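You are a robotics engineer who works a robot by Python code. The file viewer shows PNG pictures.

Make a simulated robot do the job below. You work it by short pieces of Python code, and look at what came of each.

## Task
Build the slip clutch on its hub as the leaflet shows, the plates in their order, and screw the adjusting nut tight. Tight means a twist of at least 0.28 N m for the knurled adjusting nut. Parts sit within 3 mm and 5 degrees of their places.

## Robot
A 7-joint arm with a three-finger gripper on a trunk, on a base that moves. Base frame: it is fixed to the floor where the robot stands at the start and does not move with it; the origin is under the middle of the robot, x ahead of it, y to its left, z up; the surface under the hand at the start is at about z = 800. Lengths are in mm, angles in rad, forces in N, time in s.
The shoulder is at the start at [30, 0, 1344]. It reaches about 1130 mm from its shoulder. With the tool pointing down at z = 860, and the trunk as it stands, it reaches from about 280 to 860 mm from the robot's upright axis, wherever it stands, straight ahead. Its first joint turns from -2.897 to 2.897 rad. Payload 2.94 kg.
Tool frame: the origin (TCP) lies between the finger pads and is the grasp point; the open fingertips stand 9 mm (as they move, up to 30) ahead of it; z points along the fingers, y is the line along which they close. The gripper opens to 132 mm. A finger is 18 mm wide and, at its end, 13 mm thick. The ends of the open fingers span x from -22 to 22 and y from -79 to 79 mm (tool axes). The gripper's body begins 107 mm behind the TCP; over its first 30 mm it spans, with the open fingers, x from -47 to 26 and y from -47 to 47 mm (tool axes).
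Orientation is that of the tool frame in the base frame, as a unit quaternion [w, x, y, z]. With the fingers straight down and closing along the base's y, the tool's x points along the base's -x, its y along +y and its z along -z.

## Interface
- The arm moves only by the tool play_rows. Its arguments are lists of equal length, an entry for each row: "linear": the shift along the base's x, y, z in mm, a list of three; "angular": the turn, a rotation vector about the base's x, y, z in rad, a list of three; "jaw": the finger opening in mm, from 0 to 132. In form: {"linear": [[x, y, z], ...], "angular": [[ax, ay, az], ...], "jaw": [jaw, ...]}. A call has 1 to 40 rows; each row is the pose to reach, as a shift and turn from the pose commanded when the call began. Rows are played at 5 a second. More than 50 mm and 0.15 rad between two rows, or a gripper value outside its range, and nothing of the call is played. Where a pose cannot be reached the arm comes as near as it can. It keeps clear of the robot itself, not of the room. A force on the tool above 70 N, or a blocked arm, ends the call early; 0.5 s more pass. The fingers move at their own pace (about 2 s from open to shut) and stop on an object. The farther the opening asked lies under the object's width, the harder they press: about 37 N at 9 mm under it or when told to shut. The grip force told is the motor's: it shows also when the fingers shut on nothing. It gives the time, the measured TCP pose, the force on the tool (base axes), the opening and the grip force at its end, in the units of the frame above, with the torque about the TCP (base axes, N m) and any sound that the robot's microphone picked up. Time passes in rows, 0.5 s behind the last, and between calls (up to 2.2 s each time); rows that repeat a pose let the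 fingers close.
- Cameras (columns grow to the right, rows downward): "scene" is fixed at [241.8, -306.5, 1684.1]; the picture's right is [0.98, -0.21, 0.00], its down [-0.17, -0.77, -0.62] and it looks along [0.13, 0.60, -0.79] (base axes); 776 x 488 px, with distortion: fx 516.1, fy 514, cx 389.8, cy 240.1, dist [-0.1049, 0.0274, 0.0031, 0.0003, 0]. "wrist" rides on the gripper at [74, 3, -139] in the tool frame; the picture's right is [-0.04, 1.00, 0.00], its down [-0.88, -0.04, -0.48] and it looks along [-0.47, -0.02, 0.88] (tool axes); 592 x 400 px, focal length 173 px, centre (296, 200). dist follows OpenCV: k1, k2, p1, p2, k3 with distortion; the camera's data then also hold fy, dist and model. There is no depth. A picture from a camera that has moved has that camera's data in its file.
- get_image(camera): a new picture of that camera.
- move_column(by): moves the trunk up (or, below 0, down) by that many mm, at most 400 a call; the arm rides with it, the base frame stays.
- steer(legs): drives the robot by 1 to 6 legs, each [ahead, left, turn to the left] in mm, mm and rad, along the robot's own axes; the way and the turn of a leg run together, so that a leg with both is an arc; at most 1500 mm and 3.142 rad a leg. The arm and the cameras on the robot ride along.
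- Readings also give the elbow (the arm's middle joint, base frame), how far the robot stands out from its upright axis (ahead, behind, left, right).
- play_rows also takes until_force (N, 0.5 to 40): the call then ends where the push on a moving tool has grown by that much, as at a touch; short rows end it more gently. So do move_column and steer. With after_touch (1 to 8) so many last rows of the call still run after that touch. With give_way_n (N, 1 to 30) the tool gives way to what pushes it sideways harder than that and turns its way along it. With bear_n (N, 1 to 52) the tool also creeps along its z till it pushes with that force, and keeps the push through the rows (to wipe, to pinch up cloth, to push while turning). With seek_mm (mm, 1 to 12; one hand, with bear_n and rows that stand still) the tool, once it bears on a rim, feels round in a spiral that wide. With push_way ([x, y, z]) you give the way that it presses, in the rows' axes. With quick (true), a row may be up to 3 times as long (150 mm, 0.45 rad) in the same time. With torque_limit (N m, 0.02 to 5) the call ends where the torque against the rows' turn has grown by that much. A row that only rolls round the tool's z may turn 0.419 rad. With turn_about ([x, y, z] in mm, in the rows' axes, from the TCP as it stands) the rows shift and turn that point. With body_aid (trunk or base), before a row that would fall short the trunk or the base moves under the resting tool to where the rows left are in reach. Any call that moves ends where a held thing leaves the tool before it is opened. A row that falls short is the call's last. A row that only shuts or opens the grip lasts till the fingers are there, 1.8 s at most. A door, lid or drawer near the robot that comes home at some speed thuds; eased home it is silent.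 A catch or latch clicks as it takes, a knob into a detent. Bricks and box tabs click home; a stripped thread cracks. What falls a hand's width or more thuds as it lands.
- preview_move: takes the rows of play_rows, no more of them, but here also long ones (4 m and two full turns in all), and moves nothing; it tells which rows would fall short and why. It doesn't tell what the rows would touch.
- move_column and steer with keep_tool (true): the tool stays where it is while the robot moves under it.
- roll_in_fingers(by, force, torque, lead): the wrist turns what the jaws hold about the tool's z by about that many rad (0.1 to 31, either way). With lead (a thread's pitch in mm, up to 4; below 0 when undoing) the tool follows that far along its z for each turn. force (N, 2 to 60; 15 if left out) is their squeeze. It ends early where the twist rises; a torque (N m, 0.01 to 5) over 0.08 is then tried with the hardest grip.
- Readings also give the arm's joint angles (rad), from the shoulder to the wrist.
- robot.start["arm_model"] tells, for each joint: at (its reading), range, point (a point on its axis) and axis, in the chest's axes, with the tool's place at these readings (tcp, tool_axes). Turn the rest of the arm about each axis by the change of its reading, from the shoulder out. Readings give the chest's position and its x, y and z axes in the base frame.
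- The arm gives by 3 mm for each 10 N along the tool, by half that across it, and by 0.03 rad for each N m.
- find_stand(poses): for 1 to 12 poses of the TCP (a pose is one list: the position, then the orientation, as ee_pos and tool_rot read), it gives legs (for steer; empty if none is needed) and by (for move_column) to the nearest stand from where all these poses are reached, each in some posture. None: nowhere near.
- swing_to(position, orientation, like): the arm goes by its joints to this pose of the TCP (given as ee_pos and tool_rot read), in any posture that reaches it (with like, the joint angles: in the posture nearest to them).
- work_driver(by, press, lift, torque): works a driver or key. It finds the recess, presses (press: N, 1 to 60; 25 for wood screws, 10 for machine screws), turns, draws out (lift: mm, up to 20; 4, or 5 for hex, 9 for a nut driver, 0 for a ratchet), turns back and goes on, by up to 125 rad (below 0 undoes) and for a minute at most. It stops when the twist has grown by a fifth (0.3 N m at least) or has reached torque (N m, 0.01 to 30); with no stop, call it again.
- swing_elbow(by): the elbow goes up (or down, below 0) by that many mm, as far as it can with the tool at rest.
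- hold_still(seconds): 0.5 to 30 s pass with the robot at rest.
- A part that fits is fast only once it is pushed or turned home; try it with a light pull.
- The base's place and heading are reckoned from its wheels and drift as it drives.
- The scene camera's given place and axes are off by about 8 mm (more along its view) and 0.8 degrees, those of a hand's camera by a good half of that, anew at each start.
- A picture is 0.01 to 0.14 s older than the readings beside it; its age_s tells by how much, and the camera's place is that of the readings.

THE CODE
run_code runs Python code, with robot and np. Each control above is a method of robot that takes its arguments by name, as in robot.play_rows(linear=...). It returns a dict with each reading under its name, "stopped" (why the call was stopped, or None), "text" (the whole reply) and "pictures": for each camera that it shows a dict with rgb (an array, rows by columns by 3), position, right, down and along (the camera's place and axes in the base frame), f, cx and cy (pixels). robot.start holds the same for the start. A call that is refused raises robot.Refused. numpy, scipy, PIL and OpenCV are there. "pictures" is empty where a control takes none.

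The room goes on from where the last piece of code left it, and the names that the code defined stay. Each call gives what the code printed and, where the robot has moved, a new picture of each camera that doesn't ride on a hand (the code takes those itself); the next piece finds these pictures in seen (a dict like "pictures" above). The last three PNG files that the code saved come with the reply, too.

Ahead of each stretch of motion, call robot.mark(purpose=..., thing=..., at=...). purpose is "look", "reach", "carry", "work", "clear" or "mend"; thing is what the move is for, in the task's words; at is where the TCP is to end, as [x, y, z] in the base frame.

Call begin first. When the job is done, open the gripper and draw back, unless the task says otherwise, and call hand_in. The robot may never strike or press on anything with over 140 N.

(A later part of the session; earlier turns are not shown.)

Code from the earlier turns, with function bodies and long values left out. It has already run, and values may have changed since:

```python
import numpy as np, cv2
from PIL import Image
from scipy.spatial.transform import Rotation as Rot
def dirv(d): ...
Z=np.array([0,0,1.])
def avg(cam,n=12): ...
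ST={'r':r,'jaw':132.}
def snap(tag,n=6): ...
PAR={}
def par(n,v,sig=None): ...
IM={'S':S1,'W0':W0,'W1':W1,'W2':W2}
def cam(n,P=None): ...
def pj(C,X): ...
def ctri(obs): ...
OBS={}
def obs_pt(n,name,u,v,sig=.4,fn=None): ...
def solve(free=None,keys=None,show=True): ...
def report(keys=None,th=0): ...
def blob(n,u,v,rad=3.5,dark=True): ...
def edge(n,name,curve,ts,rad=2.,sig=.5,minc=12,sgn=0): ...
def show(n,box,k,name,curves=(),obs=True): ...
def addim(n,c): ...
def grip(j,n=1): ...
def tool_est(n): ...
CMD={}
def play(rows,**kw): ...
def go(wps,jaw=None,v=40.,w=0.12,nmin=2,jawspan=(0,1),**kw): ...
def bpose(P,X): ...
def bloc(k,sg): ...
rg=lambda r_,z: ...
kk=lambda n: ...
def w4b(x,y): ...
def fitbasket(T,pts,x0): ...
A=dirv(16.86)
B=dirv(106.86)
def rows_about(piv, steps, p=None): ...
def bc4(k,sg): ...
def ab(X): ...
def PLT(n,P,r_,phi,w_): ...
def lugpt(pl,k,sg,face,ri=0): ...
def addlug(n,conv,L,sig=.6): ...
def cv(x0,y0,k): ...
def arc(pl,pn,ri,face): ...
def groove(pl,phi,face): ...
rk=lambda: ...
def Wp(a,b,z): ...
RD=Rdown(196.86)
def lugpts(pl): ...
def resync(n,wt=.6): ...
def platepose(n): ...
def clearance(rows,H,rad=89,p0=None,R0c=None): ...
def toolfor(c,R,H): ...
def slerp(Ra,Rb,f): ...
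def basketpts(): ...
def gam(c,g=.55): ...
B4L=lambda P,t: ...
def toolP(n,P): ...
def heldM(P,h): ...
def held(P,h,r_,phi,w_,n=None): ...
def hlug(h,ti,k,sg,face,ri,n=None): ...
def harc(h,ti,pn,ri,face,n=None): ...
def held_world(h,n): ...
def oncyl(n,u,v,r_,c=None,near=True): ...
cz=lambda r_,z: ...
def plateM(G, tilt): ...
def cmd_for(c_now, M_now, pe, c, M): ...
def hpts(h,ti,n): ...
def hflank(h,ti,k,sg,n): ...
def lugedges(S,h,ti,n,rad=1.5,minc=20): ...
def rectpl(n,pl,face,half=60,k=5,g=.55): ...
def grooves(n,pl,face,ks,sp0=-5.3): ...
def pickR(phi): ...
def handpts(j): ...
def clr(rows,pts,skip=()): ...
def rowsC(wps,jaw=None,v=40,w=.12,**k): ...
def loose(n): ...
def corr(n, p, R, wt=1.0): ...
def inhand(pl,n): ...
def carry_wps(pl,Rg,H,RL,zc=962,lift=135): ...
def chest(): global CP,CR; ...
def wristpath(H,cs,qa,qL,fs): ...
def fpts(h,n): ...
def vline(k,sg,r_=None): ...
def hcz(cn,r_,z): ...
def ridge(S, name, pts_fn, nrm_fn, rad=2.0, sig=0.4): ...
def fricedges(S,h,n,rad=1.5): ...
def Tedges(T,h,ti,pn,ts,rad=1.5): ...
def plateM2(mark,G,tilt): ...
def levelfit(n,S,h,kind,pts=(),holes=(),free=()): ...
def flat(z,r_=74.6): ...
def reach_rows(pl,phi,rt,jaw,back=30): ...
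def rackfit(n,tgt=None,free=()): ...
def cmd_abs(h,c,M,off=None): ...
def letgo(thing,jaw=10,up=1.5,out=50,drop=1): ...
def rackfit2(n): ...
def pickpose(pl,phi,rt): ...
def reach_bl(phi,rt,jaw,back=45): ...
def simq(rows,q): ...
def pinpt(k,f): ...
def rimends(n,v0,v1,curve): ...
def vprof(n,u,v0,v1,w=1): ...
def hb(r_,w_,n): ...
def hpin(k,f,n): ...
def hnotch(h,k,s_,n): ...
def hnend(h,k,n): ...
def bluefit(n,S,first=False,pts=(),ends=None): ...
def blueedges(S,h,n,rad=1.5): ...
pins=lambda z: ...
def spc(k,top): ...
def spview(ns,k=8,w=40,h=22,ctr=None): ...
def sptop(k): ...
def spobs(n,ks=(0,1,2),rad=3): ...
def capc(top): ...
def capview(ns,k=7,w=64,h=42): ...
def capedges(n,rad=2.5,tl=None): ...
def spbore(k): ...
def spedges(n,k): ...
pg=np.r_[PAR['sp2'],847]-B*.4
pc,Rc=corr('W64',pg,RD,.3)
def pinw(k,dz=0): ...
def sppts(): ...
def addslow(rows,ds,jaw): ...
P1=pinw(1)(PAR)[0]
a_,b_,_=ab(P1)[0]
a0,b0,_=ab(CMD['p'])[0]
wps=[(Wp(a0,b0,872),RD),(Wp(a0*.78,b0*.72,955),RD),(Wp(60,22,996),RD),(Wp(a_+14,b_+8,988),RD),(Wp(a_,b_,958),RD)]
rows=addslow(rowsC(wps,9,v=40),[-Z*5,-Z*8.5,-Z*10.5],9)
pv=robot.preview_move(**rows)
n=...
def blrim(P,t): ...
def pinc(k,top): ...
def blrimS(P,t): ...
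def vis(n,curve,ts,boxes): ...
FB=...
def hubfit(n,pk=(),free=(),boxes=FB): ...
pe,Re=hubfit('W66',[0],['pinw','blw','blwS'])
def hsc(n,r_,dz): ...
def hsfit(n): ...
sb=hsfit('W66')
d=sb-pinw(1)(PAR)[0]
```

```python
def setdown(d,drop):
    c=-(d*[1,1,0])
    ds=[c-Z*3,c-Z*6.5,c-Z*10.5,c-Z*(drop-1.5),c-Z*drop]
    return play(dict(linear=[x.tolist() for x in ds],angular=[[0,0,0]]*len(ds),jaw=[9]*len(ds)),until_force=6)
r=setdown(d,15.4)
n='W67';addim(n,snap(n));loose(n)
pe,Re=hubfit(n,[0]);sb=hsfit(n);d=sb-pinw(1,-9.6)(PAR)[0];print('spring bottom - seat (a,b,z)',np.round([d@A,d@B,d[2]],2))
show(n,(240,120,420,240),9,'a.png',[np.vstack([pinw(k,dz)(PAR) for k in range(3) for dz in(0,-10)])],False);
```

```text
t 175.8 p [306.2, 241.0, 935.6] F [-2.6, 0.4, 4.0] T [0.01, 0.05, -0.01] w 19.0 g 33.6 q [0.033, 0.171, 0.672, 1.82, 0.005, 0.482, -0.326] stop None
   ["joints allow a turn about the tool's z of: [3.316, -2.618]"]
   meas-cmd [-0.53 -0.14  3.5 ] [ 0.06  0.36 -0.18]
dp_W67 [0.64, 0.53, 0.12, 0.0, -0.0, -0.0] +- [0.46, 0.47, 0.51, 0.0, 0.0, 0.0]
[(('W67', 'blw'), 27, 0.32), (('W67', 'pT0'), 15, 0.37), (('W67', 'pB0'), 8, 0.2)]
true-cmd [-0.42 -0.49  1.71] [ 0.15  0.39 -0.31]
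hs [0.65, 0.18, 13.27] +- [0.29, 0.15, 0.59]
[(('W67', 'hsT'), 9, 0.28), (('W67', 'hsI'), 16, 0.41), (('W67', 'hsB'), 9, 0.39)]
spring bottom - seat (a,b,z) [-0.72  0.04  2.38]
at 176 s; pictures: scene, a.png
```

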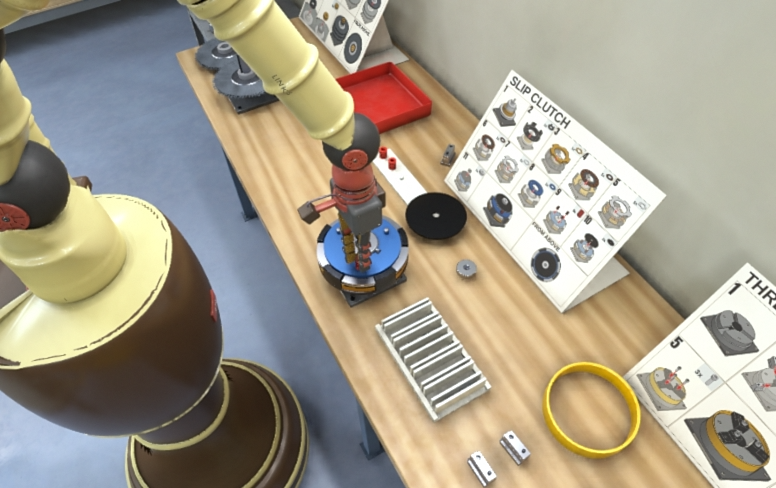

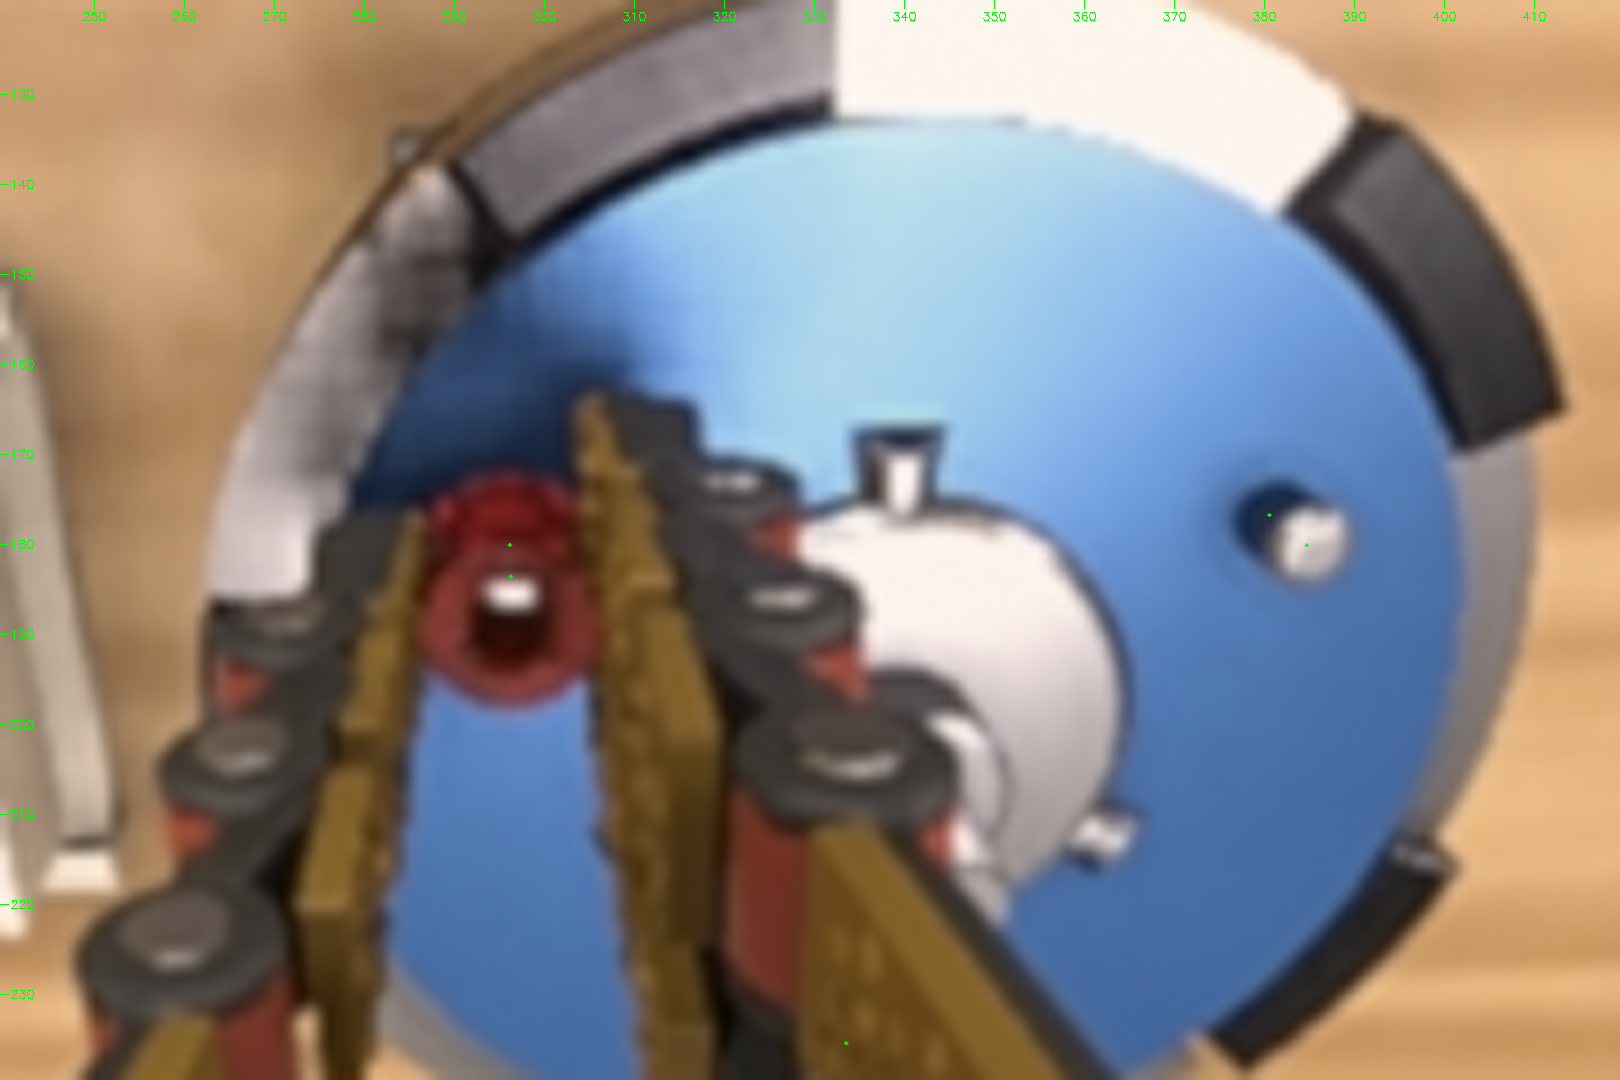

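```python
def leave_and_reach(thing_prev,thing,target,via,jaw=32,hover=26,R=RD,up=42):
    robot.mark(purpose='clear',thing=thing_prev,at=(CMD['p']+Z*up).tolist())
    r=play(dict(linear=[[0,0,1],[0,0,1.5],[0,0,6],[0,0,20]],angular=[[0,0,0]]*4,jaw=[27]*4))
    return r
def spring_reach(k,via):
    pg=np.r_[PAR['sp%d'%k],847]-B*.2;a_,b_,_=ab(pg)[0]
    wps=via+[(Wp(a_-10,b_-8,925),RD),(pg+Z*30,RD)]
    return wps,pg
def prefix(rows,pre,jaw):
    return dict(linear=[list(map(float,p)) for p in pre]+rows['linear'],angular=[[0,0,0]]*len(pre)+rows['angular'],jaw=[jaw]*len(pre)+rows['jaw'])
a0,b0,z0=ab(CMD['p'])[0]
wps,pg=spring_reach(1,[(Wp(a0,b0,z0+24),RD),(Wp(a0+12,b0+10,988),RD),(Wp(80,85,992),RD)])
ST['jaw']=27;rows=prefix(rowsC(wps,32,v=42,jawspan=(.4,.9)),[Z*1,Z*2],27);ST['jaw']=9
rows=addslow(rows,[-Z*4],32)
print(len(rows['jaw']),clr(rows,handpts(27)),np.round(rows['linear'][:5],1));pv=robot.preview_move(**rows);print(pv['text'])
```

```text
16 [0, 0, 0, 11, 16, 21, 27, 50, 68, 79, 105, 111, 89, 58, 42, 38] [[ 0.   0.   1. ]
 [ 0.   0.   2. ]
 [ 0.   0.1 14.2]
 [ 5.   7.5 50. ]
 [17.3 31.3 57.4]]
every row is in reach
at 176 s; pictures: scene
```

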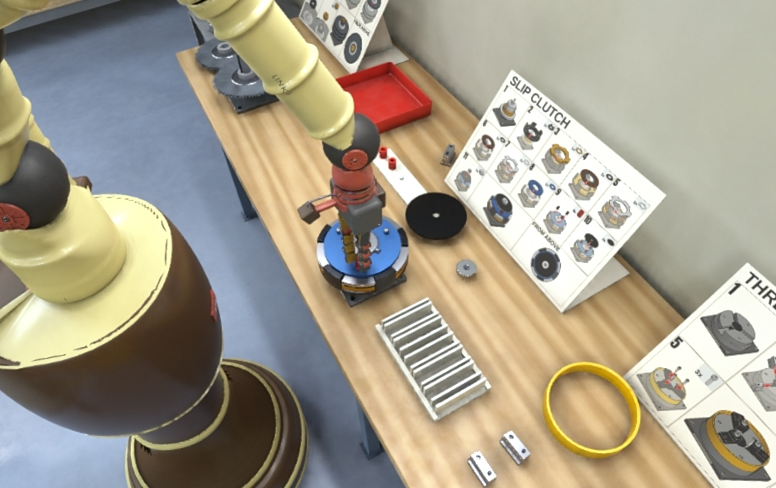

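```python
robot.mark(purpose='clear',thing='first red spring',at=(CMD['p']+Z*50).tolist())
r=grip(26)
rows=addslow(rowsC(wps,32,v=42,jawspan=(.4,.9)),[-Z*4],32);print(np.round(rows['linear'][:4],1))
robot.mark(purpose='reach',thing='second red spring',at=pg.tolist())
r=play(rows)
n='W68';addim(n,snap(n));loose(n);addim('S34',avg('scene',8))
def sppin(k,top): return lambda P,t:pinw(k,15.5 if top else -9.6)(P)+9.5*np.stack([np.cos(np.radians(t)),np.sin(np.radians(t)),0*t],1)
a=show(n,(200,130,400,230),6,None,[np.vstack([spc(j,t)(PAR,np.arange(0,360,30.)) for j in range(2) for t in(0,1)]),capc(1)],False)
b=show('S34',(325,215,400,290),8,None,[sppin(1,t)(PAR,np.arange(0,360,30.)) for t in(0,1)],False)
Image.fromarray(np.hstack([a,b])).save('a.png')
spobs(n,[1],5.5);capedges(n,2);spedges(n,1);solve(free=['dp_'+n,'sp1'],keys=kk(n)+[k for k in OBS if k[0]!=n and k[1]=='sp1']);report(kk(n));pe,Re=tool_est(n);print('true-cmd',pe-CMD['p'],'spring in tool',Re.T@(sptop(1)(PAR)[0]-pe))
```

```text
t 177.4 p [305.9, 241.1, 935.4] F [0.0, 0.4, 0.0] T [-0.03, -0.04, 0.0] w 25.2 g 0.1 q [0.031, 0.168, 0.672, 1.822, 0.003, 0.48, -0.323] stop None
   ['mean force: [0.06, 0.08, -0.13]', "joints allow a turn about the tool's z of: [3.316, -2.618]"]
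   meas-cmd [-0.83 -0.04  3.3 ] [-0.05  0.34 -0.18]
[[ 0.   0.1 14.2]
 [ 5.   7.5 50. ]
 [17.3 31.3 57.4]
 [31.6 67.8 58.9]]
t 180.7 p [440.3, 576.9, 872.1] F [-0.4, 0.5, 0.4] T [-0.03, -0.01, -0.02] w 31.7 g 0.0 q [-0.492, 0.703, 0.49, 1.227, 0.01, 0.716, 0.197] stop None
   ["joints allow a turn about the tool's z of: [2.793, -3.142]"]
   meas-cmd [-0.99  0.3  -0.9 ] [ 0.18  0.37 -0.31]
dp_W68 [0.35, -0.09, 0.07, -0.0, 0.0, 0.0] +- [0.46, 0.44, 0.49, 0.0, 0.0, 0.0]
sp1 [441.43, 576.22] +- [0.36, 0.29]
[(('W68', 'sp1'), 2, 0.15), (('W68', 'capT'), 25, 0.47), (('W68', 'capB'), 10, 0.23), (('W68', 'spT1'), 11, 0.11), (('W68', 'spB1'), 9, 0.18), (('W68', 'spI1'), 24, 0.16)]
true-cmd [-0.16 -0.16 -1.77] spring in tool [-0.31 -0.45 38.62]
at 181 s; pictures: scene, a.png
```

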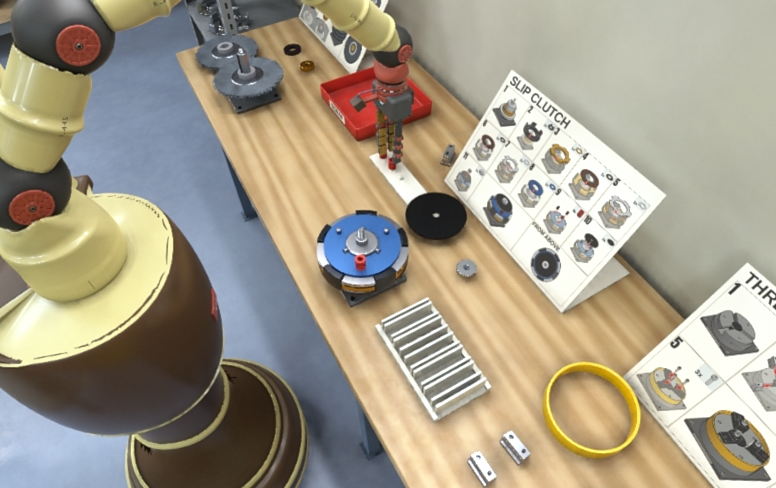

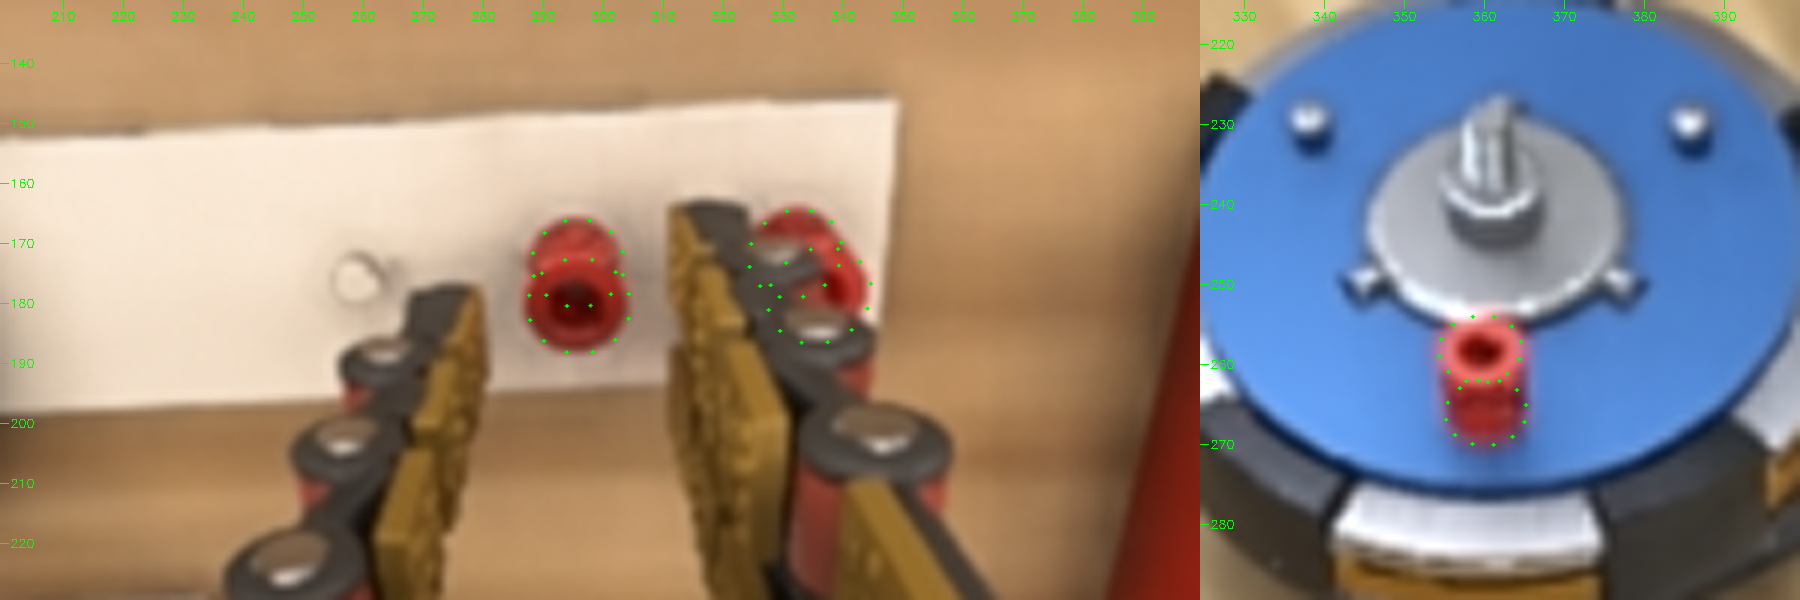

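```python
def take_spring(k,n,pk,via,thing):
    pg=np.r_[PAR['sp%d'%k],847]-B*.1
    pc,Rc=corr(n,pg,RD,.3)
    r=go([(pc,Rc)],jaw=27,v=12)
    r=grip(9)
    if abs(r['gripper_width']-19)>2: print('bad grip');return None
    P1=pinw(pk)(PAR)[0];a_,b_,_=ab(P1)[0];a0,b0,_=ab(CMD['p'])[0]
    wps=[(Wp(a0,b0,872),RD)]+via+[(Wp(a_,b_,958),RD)]
    rows=addslow(rowsC(wps,9,v=40),[-Z*5,-Z*8.5,-Z*10.5],9);print(len(rows['jaw']),clr(rows,handpts(19)),clr(rows,sppts()));pv=robot.preview_move(**rows);print(pv['text'])
    if 'every row' not in pv['text']: return None
    robot.mark(purpose='carry',thing=thing,at=np.r_[P1[:2],932].tolist())
    return play(rows)
r=take_spring(1,'W68',0,[(Wp(150,195,940),RD),(Wp(60,120,972),RD),(Wp(-14,58,972),RD)],'second red spring')
n='W69';addim(n,snap(n));loose(n);addim('S35',avg('scene',8))
show(n,(170,90,370,260),9,'a.png',[np.vstack([pinw(k,dz)(PAR) for k in range(3) for dz in(0,-10)]),blrim,flat(901,30),basketpts(),sppin(1,1)],False);
```

```text
t 181.8 p [441.9, 576.9, 848.0] F [0.2, 0.7, 0.2] T [-0.01, -0.02, 0.03] w 27.0 g 0.3 q [-0.494, 0.745, 0.497, 1.204, 0.003, 0.693, 0.204] stop None
   ["joints allow a turn about the tool's z of: [2.793, -3.142]"]
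   meas-cmd [0.39 0.73 0.47] [-0.02  0.51 -0.39]
t 183.2 p [441.3, 576.4, 847.0] F [-1.2, 0.4, -0.7] T [0.0, 0.01, 0.0] w 19.2 g 30.5 q [-0.494, 0.744, 0.497, 1.206, 0.002, 0.693, 0.204] stop None
   ['mean force: [0.03, -0.08, 0.28]', "joints allow a turn about the tool's z of: [2.793, -3.142]"]
   meas-cmd [-0.21  0.23 -0.53] [-0.02  0.51 -0.39]
14 [16, 34, 63, 91, 102, 74, 53, 47, 30, 25, 14, 9, 6, 4] [8, 26, 55, 83, 102, 82, 55, 40, 31, 18, 8, 5, 5, 5]
every row is in reach
t 186.5 p [279.5, 331.3, 948.0] F [-0.2, 0.5, 0.0] T [-0.02, 0.02, 0.01] w 19.2 g 30.7 q [-0.176, 0.101, 0.686, 1.873, 0.0, 0.483, -0.112] stop None
   ["joints allow a turn about the tool's z of: [3.142, -2.793]"]
   meas-cmd [0.08 0.35 0.5 ] [-0.07  0.45 -0.31]
at 186 s; pictures: scene, a.png
```

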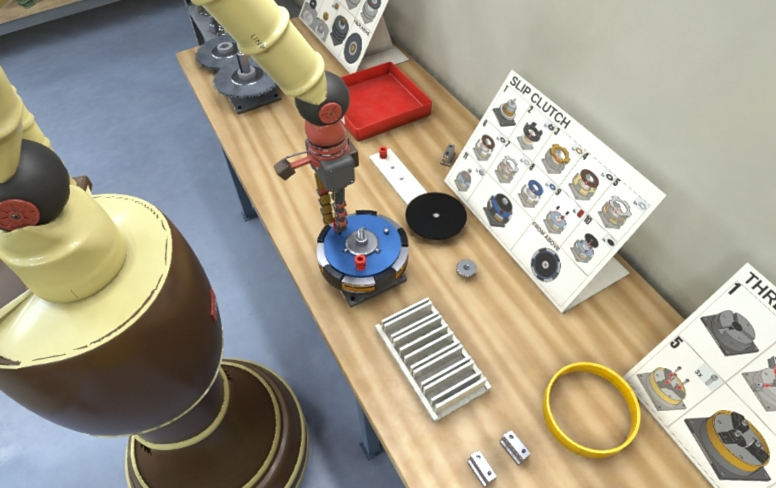

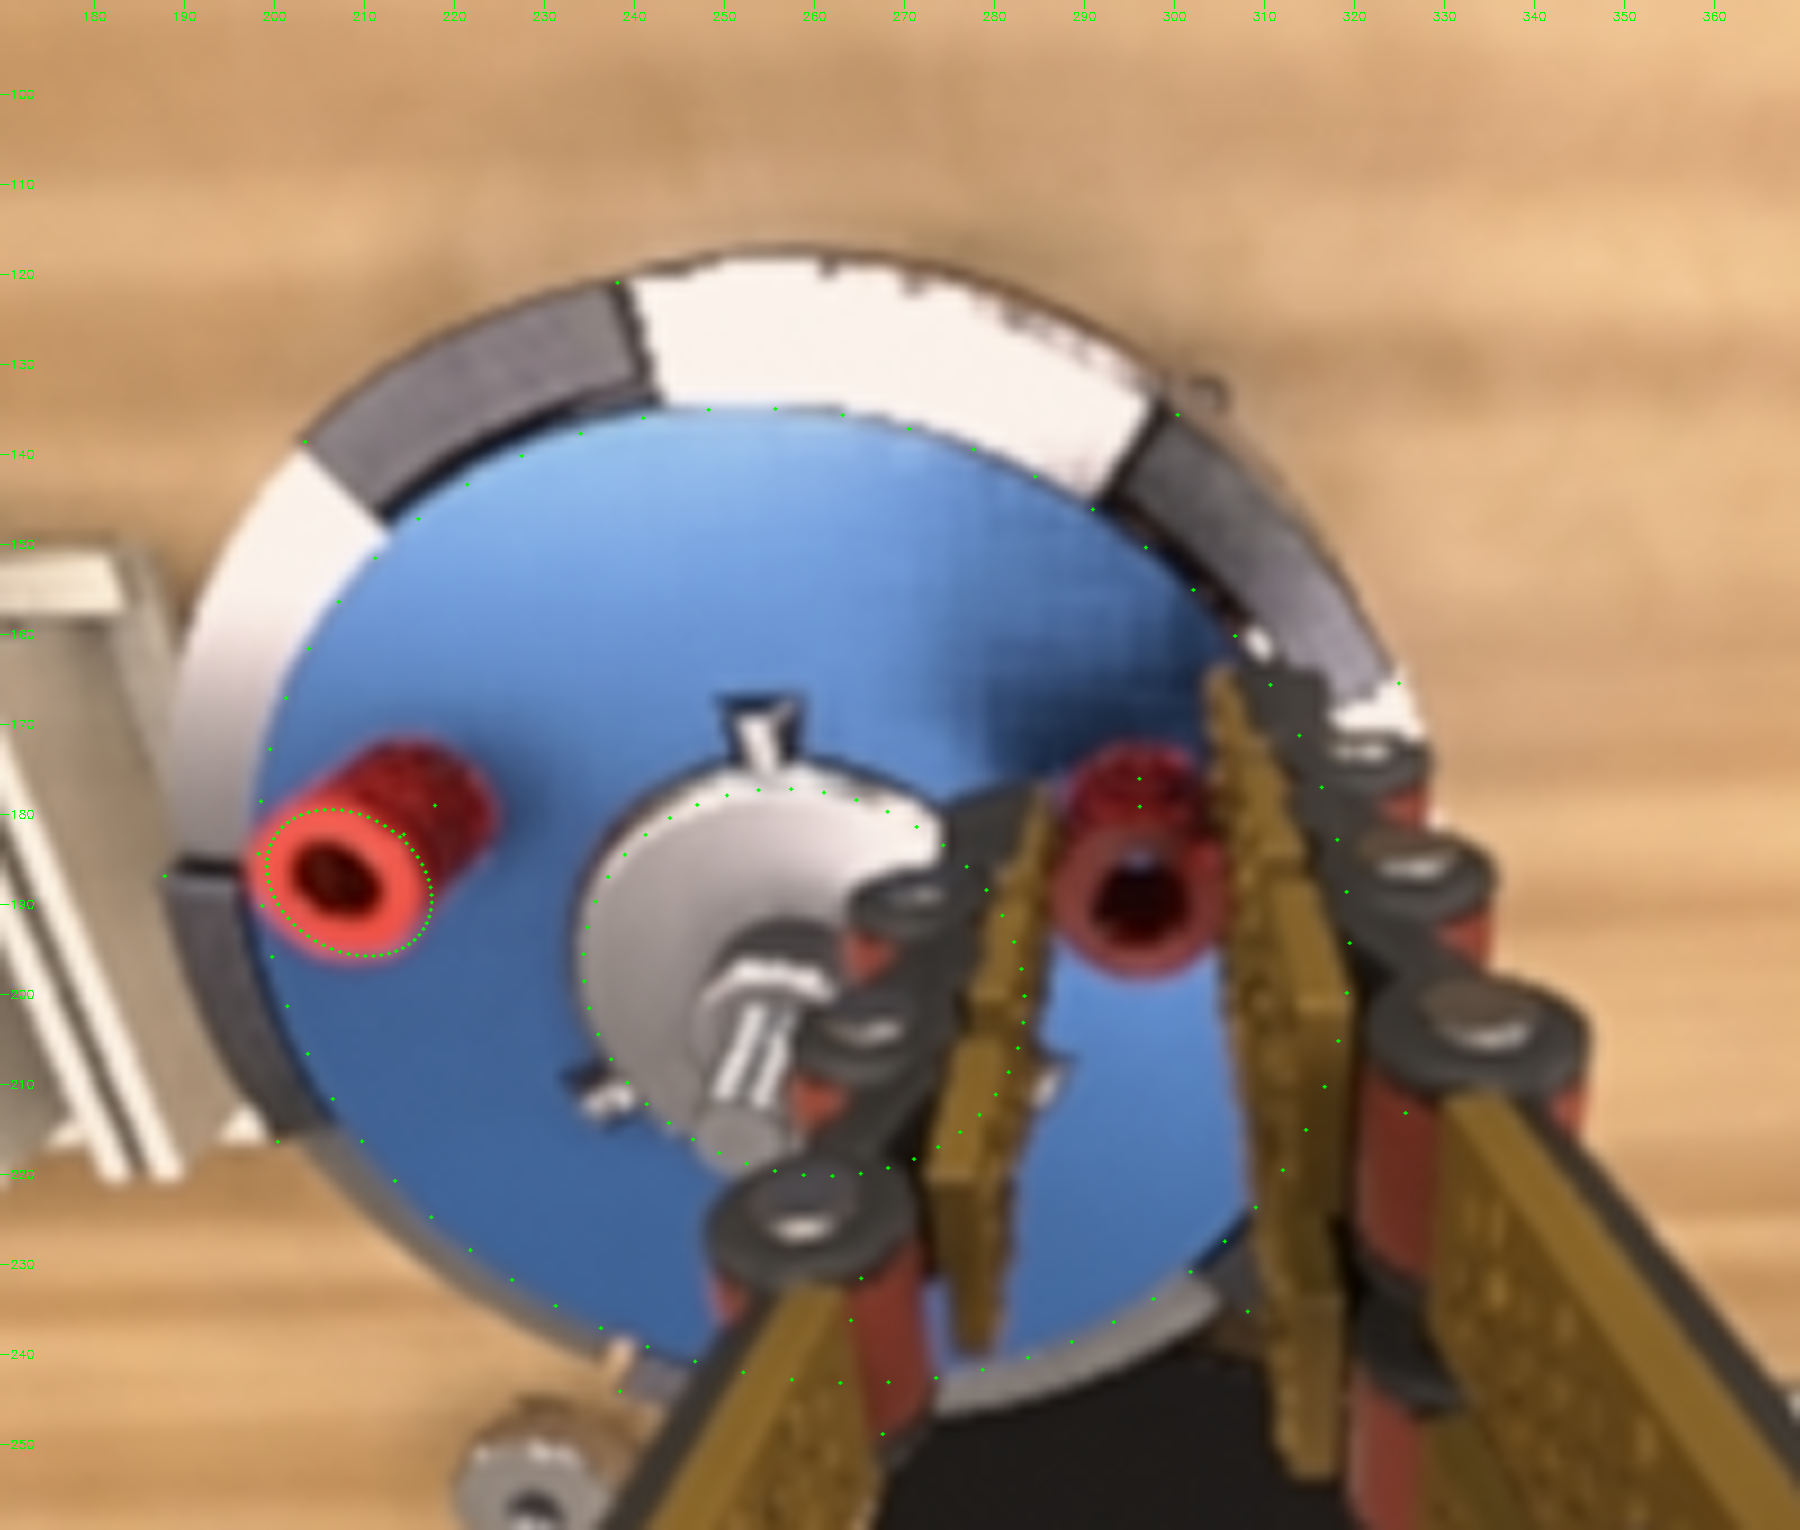

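```python
pe,Re=hubfit('W69',[],[],FB+[(190,170,226,198)])
sb=hsfit('W69');d=sb-pinw(0)(PAR)[0];print('spring bottom - pin top (a,b,z)',np.round([d@A,d@B,d[2]],2))
old=IM['W69']['rgb'];IM['W69']['rgb']=np.repeat(old[...,:1],3,2);b=blob('W69',207,187,6.5);IM['W69']['rgb']=old
old=IM['S35']['rgb'];IM['S35']['rgb']=np.repeat(old[...,:1],3,2);b2=blob('S35',359.6,258.3,3);IM['S35']['rgb']=old
X,e=ctri([b,b2]);print('placed spring top',ab(X),ab(pinw(1)(PAR)),e)
```

```text
dp_W69 [0.31, 0.49, -0.1, 0.0, -0.0, 0.0] +- [0.48, 0.55, 0.67, 0.0, 0.0, 0.0]
[(('W69', 'blw'), 21, 0.36)]
true-cmd [ 0.21  0.47 -0.06] [-0.1   0.37 -0.3 ]
hs [0.31, 0.16, 13.08] +- [0.3, 0.15, 0.59]
[(('W69', 'hsT'), 9, 0.12), (('W69', 'hsI'), 15, 0.37), (('W69', 'hsB'), 7, 0.55)]
spring bottom - pin top (a,b,z) [-0.2   0.74  6.6 ]
placed spring top [[-27.4 -47.4 919.7]] [[-27.4 -46.7 904.6]] [array([-0. , -0.1]), array([ 0., -0.])]
at 186 s; pictures: none, as the robot has not moved
```

```python
r=setdown(d*.8,15.2)
n='W70';addim(n,snap(n));loose(n)
pe,Re=hubfit(n,[],[],FB+[(185,170,226,204)]);sb=hsfit(n);d=sb-pinw(0,-9.6)(PAR)[0];print('spring bottom - seat (a,b,z)',np.round([d@A,d@B,d[2]-1.3],2))
show(n,(180,130,340,230),7,'a.png',[np.vstack([pinw(k,dz)(PAR) for k in range(3) for dz in(0,-10)])],False);
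```

```text
t 188.1 p [279.5, 330.5, 934.7] F [-0.6, -0.4, -1.0] T [-0.02, 0.01, -0.01] w 19.2 g 30.9 q [-0.175, 0.12, 0.698, 1.866, -0.002, 0.459, -0.113] stop stopped in row 5: the force on the tool changed by as much as was asked; the commanded pose now lies on the row's line, as far along as the tool got
   ["joints allow a turn about the tool's z of: [3.142, -2.793]", "stopped in row 5: the force on the tool changed by as much as was asked; the commanded pose now lies on the row's line, as far along as the tool got"]
   meas-cmd [-0.25  0.08  0.  ] [-0.07  0.45 -0.31]
dp_W70 [0.15, -0.39, -0.27, -0.0, 0.0, -0.0] +- [0.46, 0.55, 0.68, 0.0, 0.0, 0.0]
[(('W70', 'blw'), 18, 0.35)]
true-cmd [-0.04 -0.44  0.12] [-0.16  0.4  -0.31]
hs [0.56, 0.07, 12.97] +- [0.3, 0.16, 0.59]
[(('W70', 'hsT'), 9, 0.24), (('W70', 'hsI'), 16, 0.53), (('W70', 'hsB'), 8, 0.43)]
spring bottom - seat (a,b,z) [-0.83 -0.77  2.39]
at 188 s; pictures: scene, a.png
```

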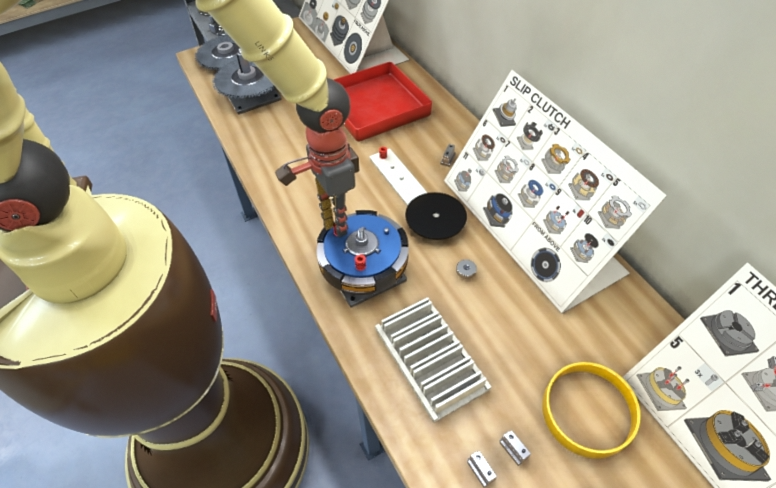

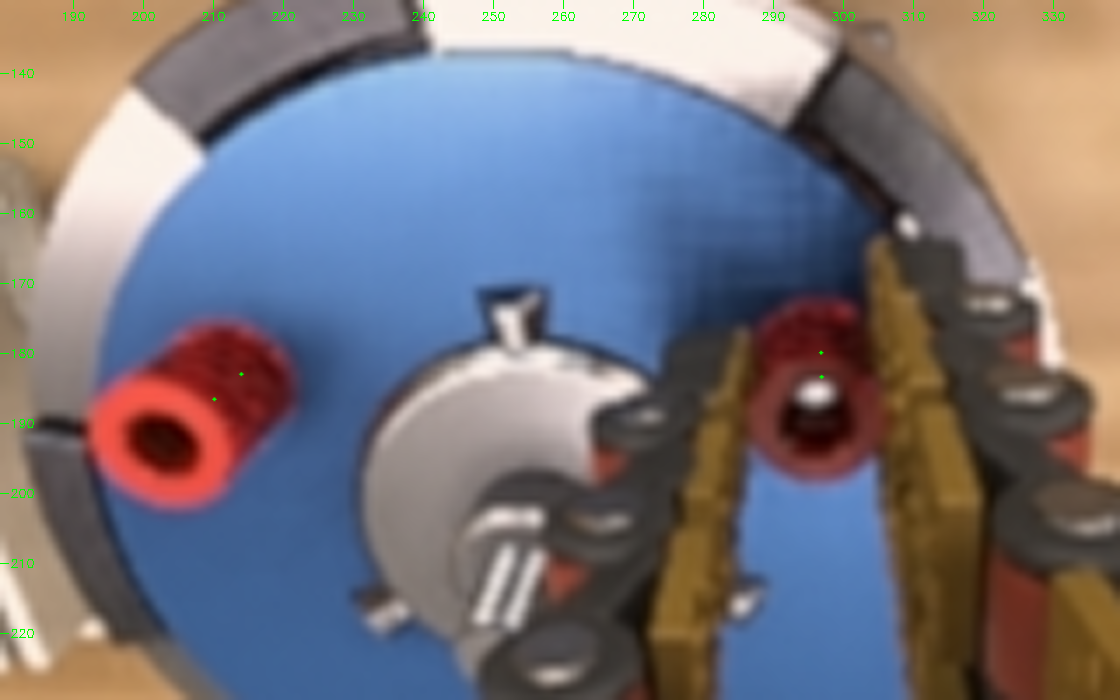

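```python
robot.mark(purpose='clear',thing='second red spring',at=(CMD['p']+Z*40).tolist())
r=grip(26)
a0,b0,z0=ab(CMD['p'])[0]
wps,pg=spring_reach(0,[(Wp(a0,b0,z0+22),RD),(Wp(a0+16,b0+22,972),RD),(Wp(90,170,966),RD)])
rows=addslow(rowsC(wps,32,v=42,jawspan=(.4,.9)),[-Z*4],32);print(len(rows['jaw']),clr(rows,handpts(27)),np.round(rows['linear'][:4],1));pv=robot.preview_move(**rows);print(pv['text'])
robot.mark(purpose='reach',thing='third red spring',at=pg.tolist())
r=play(rows)
n='W71';addim(n,snap(n));loose(n);addim('S36',avg('scene',8))
a=show(n,(150,130,350,230),6,None,[np.vstack([spc(j,t)(PAR,np.arange(0,360,30.)) for j in range(1) for t in(0,1)]),capc(1)],False)
b=show('S36',(325,215,400,290),8,None,[sppin(k,t)(PAR,np.arange(0,360,30.)) for t in(0,1) for k in(0,1)],False)
Image.fromarray(np.hstack([a,b])).save('a.png')
spobs(n,[0],5.5);capedges(n,2);spedges(n,0);solve(free=['dp_'+n,'sp0'],keys=kk(n)+[k for k in OBS if k[0]!=n and k[1] in('sp0','spT0','spI0','spB0')]);report(kk(n));pe,Re=tool_est(n);print('true-cmd',pe-CMD['p'],'spring in tool',Re.T@(sptop(0)(PAR)[0]-pe))
Image.fromarray(cv2.resize(gam(IM[n],.6)['rgb'][90:260,60:260],None,fx=8,fy=8,interpolation=cv2.INTER_CUBIC)).save('b.png')
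```

```text
t 188.9 p [280.7, 330.4, 934.3] F [-0.2, -0.3, 0.8] T [-0.02, -0.02, -0.01] w 25.9 g 0.2 q [-0.169, 0.12, 0.7, 1.864, 0.016, 0.456, -0.133] stop None
   ['mean force: [-0.36, -0.3, 0.04]', "joints allow a turn about the tool's z of: [3.142, -2.793]"]
   meas-cmd [ 0.95 -0.02 -0.4 ] [ 0.31  0.28 -0.18]
12 [0, 12, 29, 47, 52, 79, 115, 108, 90, 59, 42, 38] [[-0.   0.1 16.1]
 [ 7.9 23.2 37.1]
 [24.6 59.7 36.8]
 [45.1 97.1 35.2]]
every row is in reach
t 191.5 p [429.6, 619.7, 874.3] F [0.3, -0.2, 0.8] T [-0.02, -0.03, 0.0] w 32.1 g 0.1 q [-0.557, 0.724, 0.483, 1.187, 0.003, 0.742, 0.265] stop None
   ["joints allow a turn about the tool's z of: [2.618, -3.142]"]
   meas-cmd [1.1  0.48 1.3 ] [ 0.1   0.13 -0.18]
dp_W71 [-0.46, -0.36, -0.11, -0.0, 0.0, -0.0] +- [0.4, 0.41, 0.49, 0.0, 0.0, 0.0]
sp0 [428.46, 619.38] +- [0.08, 0.08]
[(('W71', 'sp0'), 2, 0.1), (('W71', 'capT'), 24, 0.2), (('W71', 'capB'), 4, 0.17), (('W71', 'spT0'), 11, 0.11), (('W71', 'spB0'), 9, 0.2), (('W71', 'spI0'), 24, 0.22)]
true-cmd [ 0.93  0.11 -0.21] spring in tool [ 0.78  0.32 40.19]
at 192 s; pictures: scene, a.png, b.png
```

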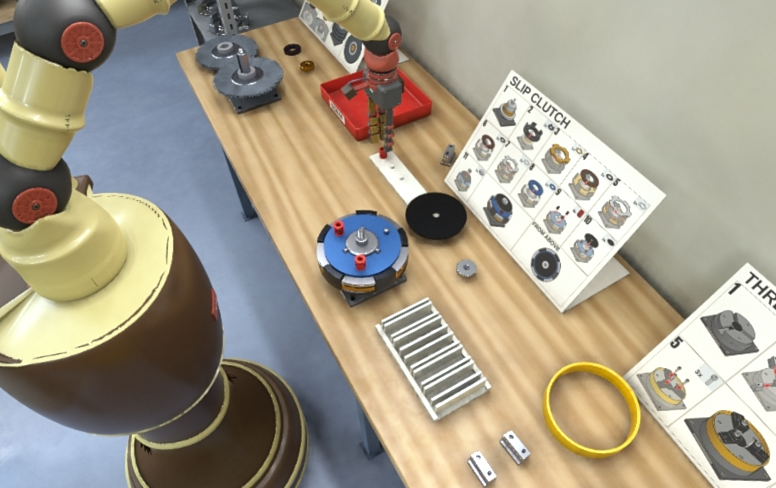

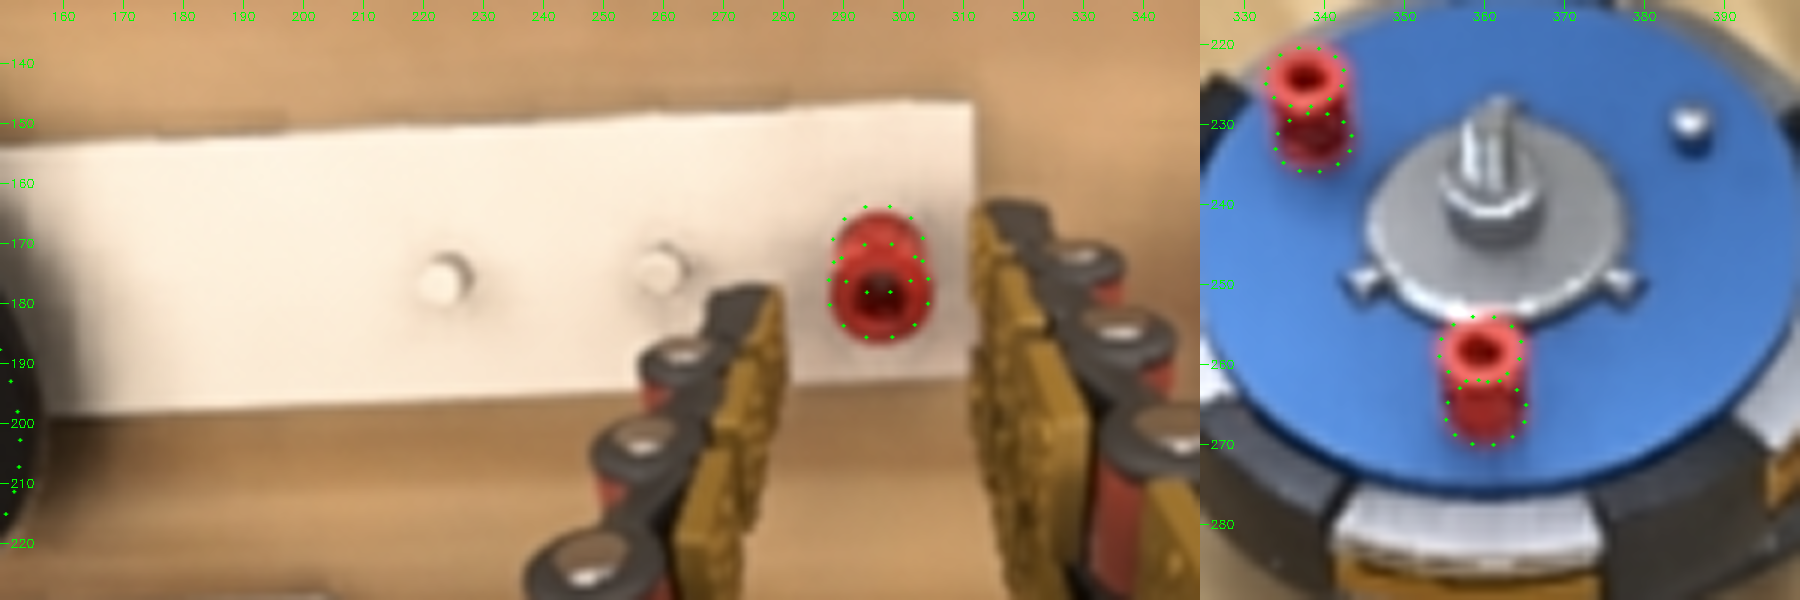

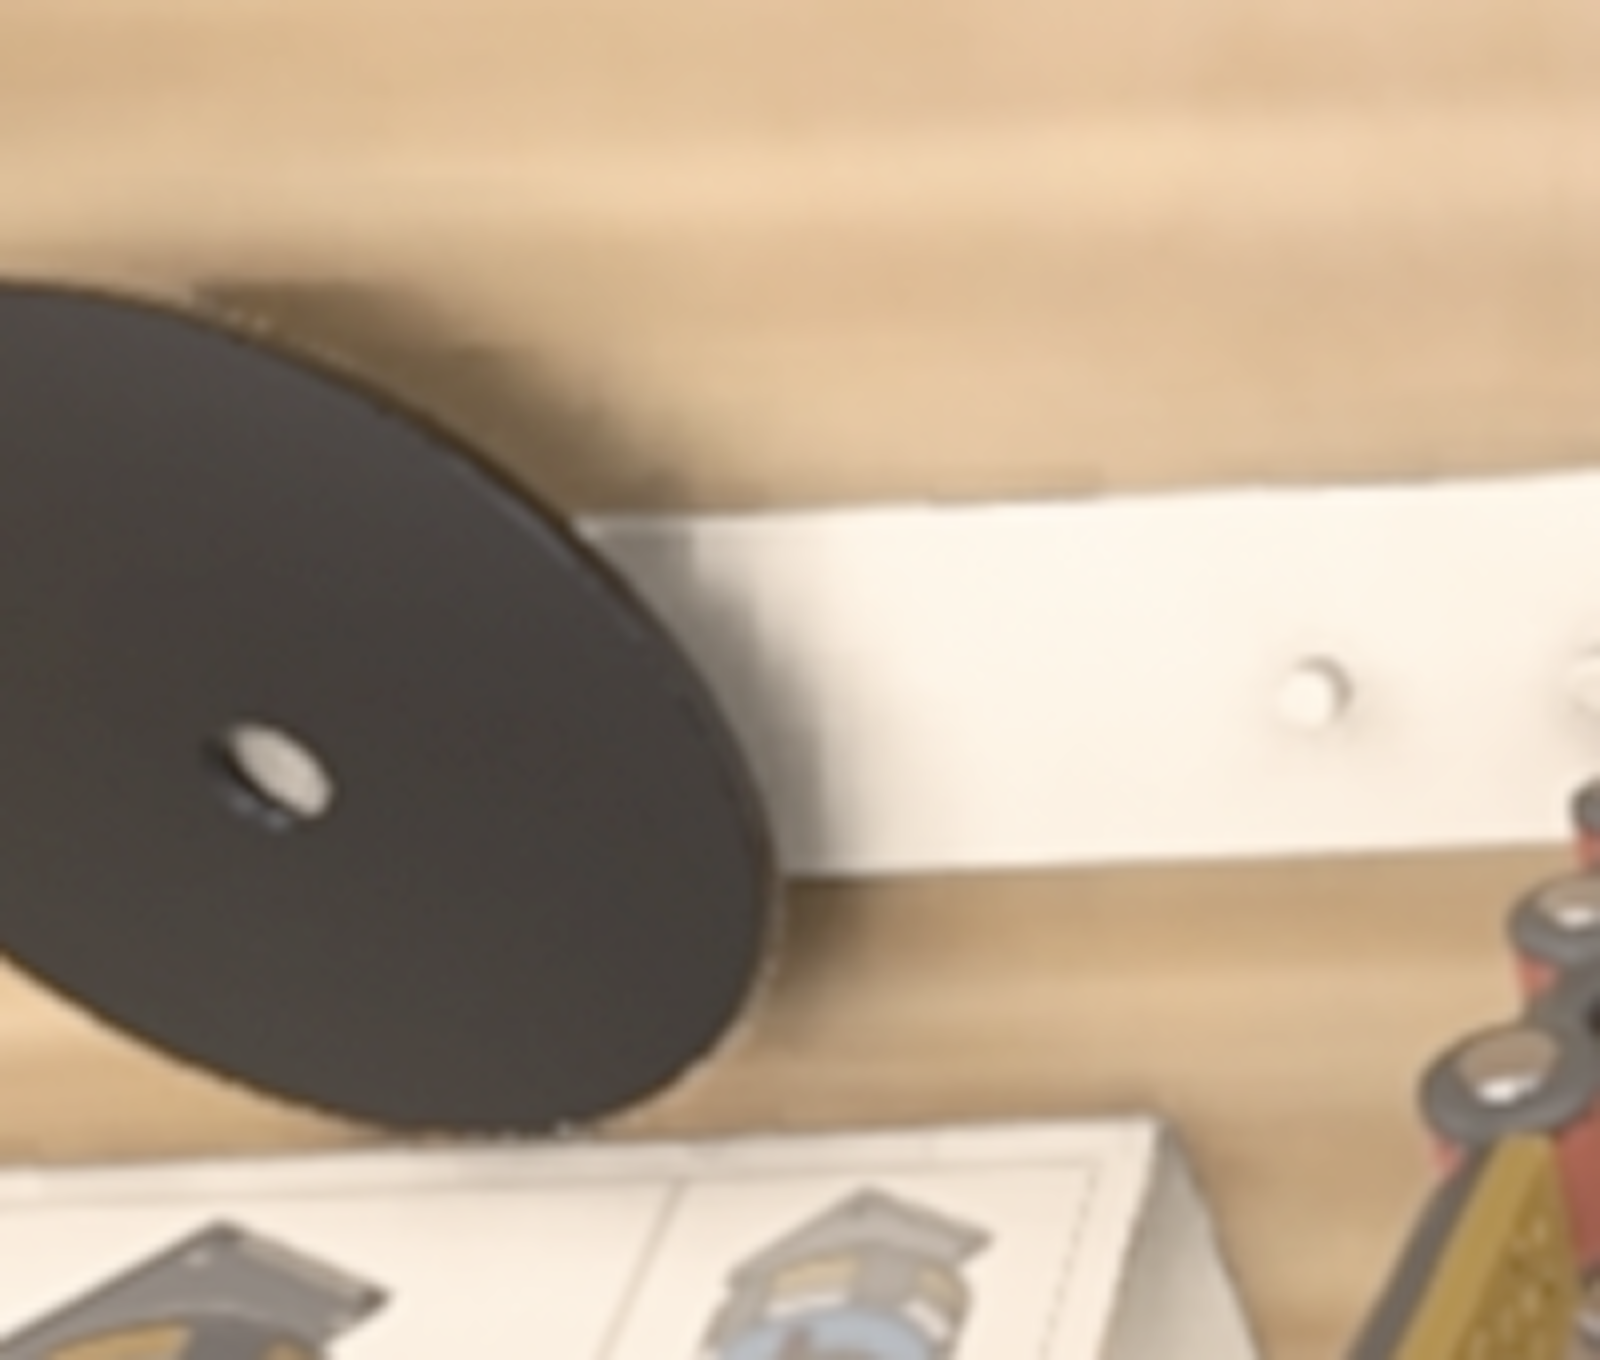

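```python
def take_spring(k,n,pk,via,thing,tag):
    pg=np.r_[PAR['sp%d'%k],847]-B*.1
    pc,Rc=corr(n,pg,RD,.3)
    r=go([(pc,Rc)],jaw=27,v=12)
    r=grip(9);addim(tag,snap(tag));loose(tag)
    if abs(r['gripper_width']-19)>2: print('bad grip');return None
    P1=pinw(pk)(PAR)[0];a_,b_,_=ab(P1)[0];a0,b0,_=ab(CMD['p'])[0]
    wps=[(Wp(a0,b0,872),RD)]+via+[(Wp(a_,b_,958),RD)]
    rows=addslow(rowsC(wps,9,v=40),[-Z*5,-Z*8.5,-Z*10],9);print(len(rows['jaw']),clr(rows,handpts(19)),clr(rows,sppts()));pv=robot.preview_move(**rows);print(pv['text'])
    if 'every row' not in pv['text']: return None
    robot.mark(purpose='carry',thing=thing,at=np.r_[P1[:2],935].tolist())
    return play(rows)
r=take_spring(0,'W71',2,[(Wp(175,225,935),RD),(Wp(115,110,970),RD),(Wp(62,14,972),RD)],'third red spring','W72')
n='W73';addim(n,snap(n));loose(n);addim('S37',avg('scene',8))
show(n,(200,50,400,230),9,'a.png',[np.vstack([pinw(k,dz)(PAR) for k in range(3) for dz in(0,-10)]),blrim,flat(901,30),basketpts(),sppin(1,1),sppin(0,1)],False);
Image.fromarray(cv2.resize(gam(IM['W72'],.6)['rgb'][100:260,0:200],None,fx=8,fy=8,interpolation=cv2.INTER_CUBIC)).save('b.png')
```

```text
t 192.8 p [428.9, 619.4, 847.5] F [-1.0, 0.3, 0.0] T [-0.01, 0.03, 0.05] w 26.9 g 0.0 q [-0.553, 0.759, 0.494, 1.173, 0.012, 0.709, 0.257] stop None
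   ["joints allow a turn about the tool's z of: [2.618, -3.142]"]
   meas-cmd [0.69 0.15 0.44] [ 0.31  0.22 -0.39]
t 193.7 p [428.8, 619.7, 847.0] F [-0.5, -0.6, -0.2] T [0.01, 0.03, -0.02] w 19.1 g 32.2 q [-0.555, 0.759, 0.496, 1.173, 0.005, 0.707, 0.264] stop None
   ['mean force: [0.02, 0.02, -0.17]', "joints allow a turn about the tool's z of: [2.618, -3.142]"]
   meas-cmd [ 0.59  0.45 -0.06] [ 0.1   0.07 -0.39]
14 [16, 34, 65, 92, 110, 93, 65, 48, 38, 25, 14, 9, 6, 4] [8, 26, 57, 84, 102, 102, 69, 43, 38, 20, 8, 5, 5, 5]
every row is in reach
t 196.8 p [370.6, 307.6, 949.0] F [0.0, 0.2, -0.3] T [0.0, 0.04, -0.01] w 19.1 g 31.1 q [-0.099, 0.262, 0.628, 1.656, 0.009, 0.592, -0.194] stop None
   ["joints allow a turn about the tool's z of: [3.142, -2.793]"]
   meas-cmd [ 0.04 -1.54  1.  ] [ 0.11  0.02 -0.31]
at 197 s; pictures: scene, a.png, b.png
```

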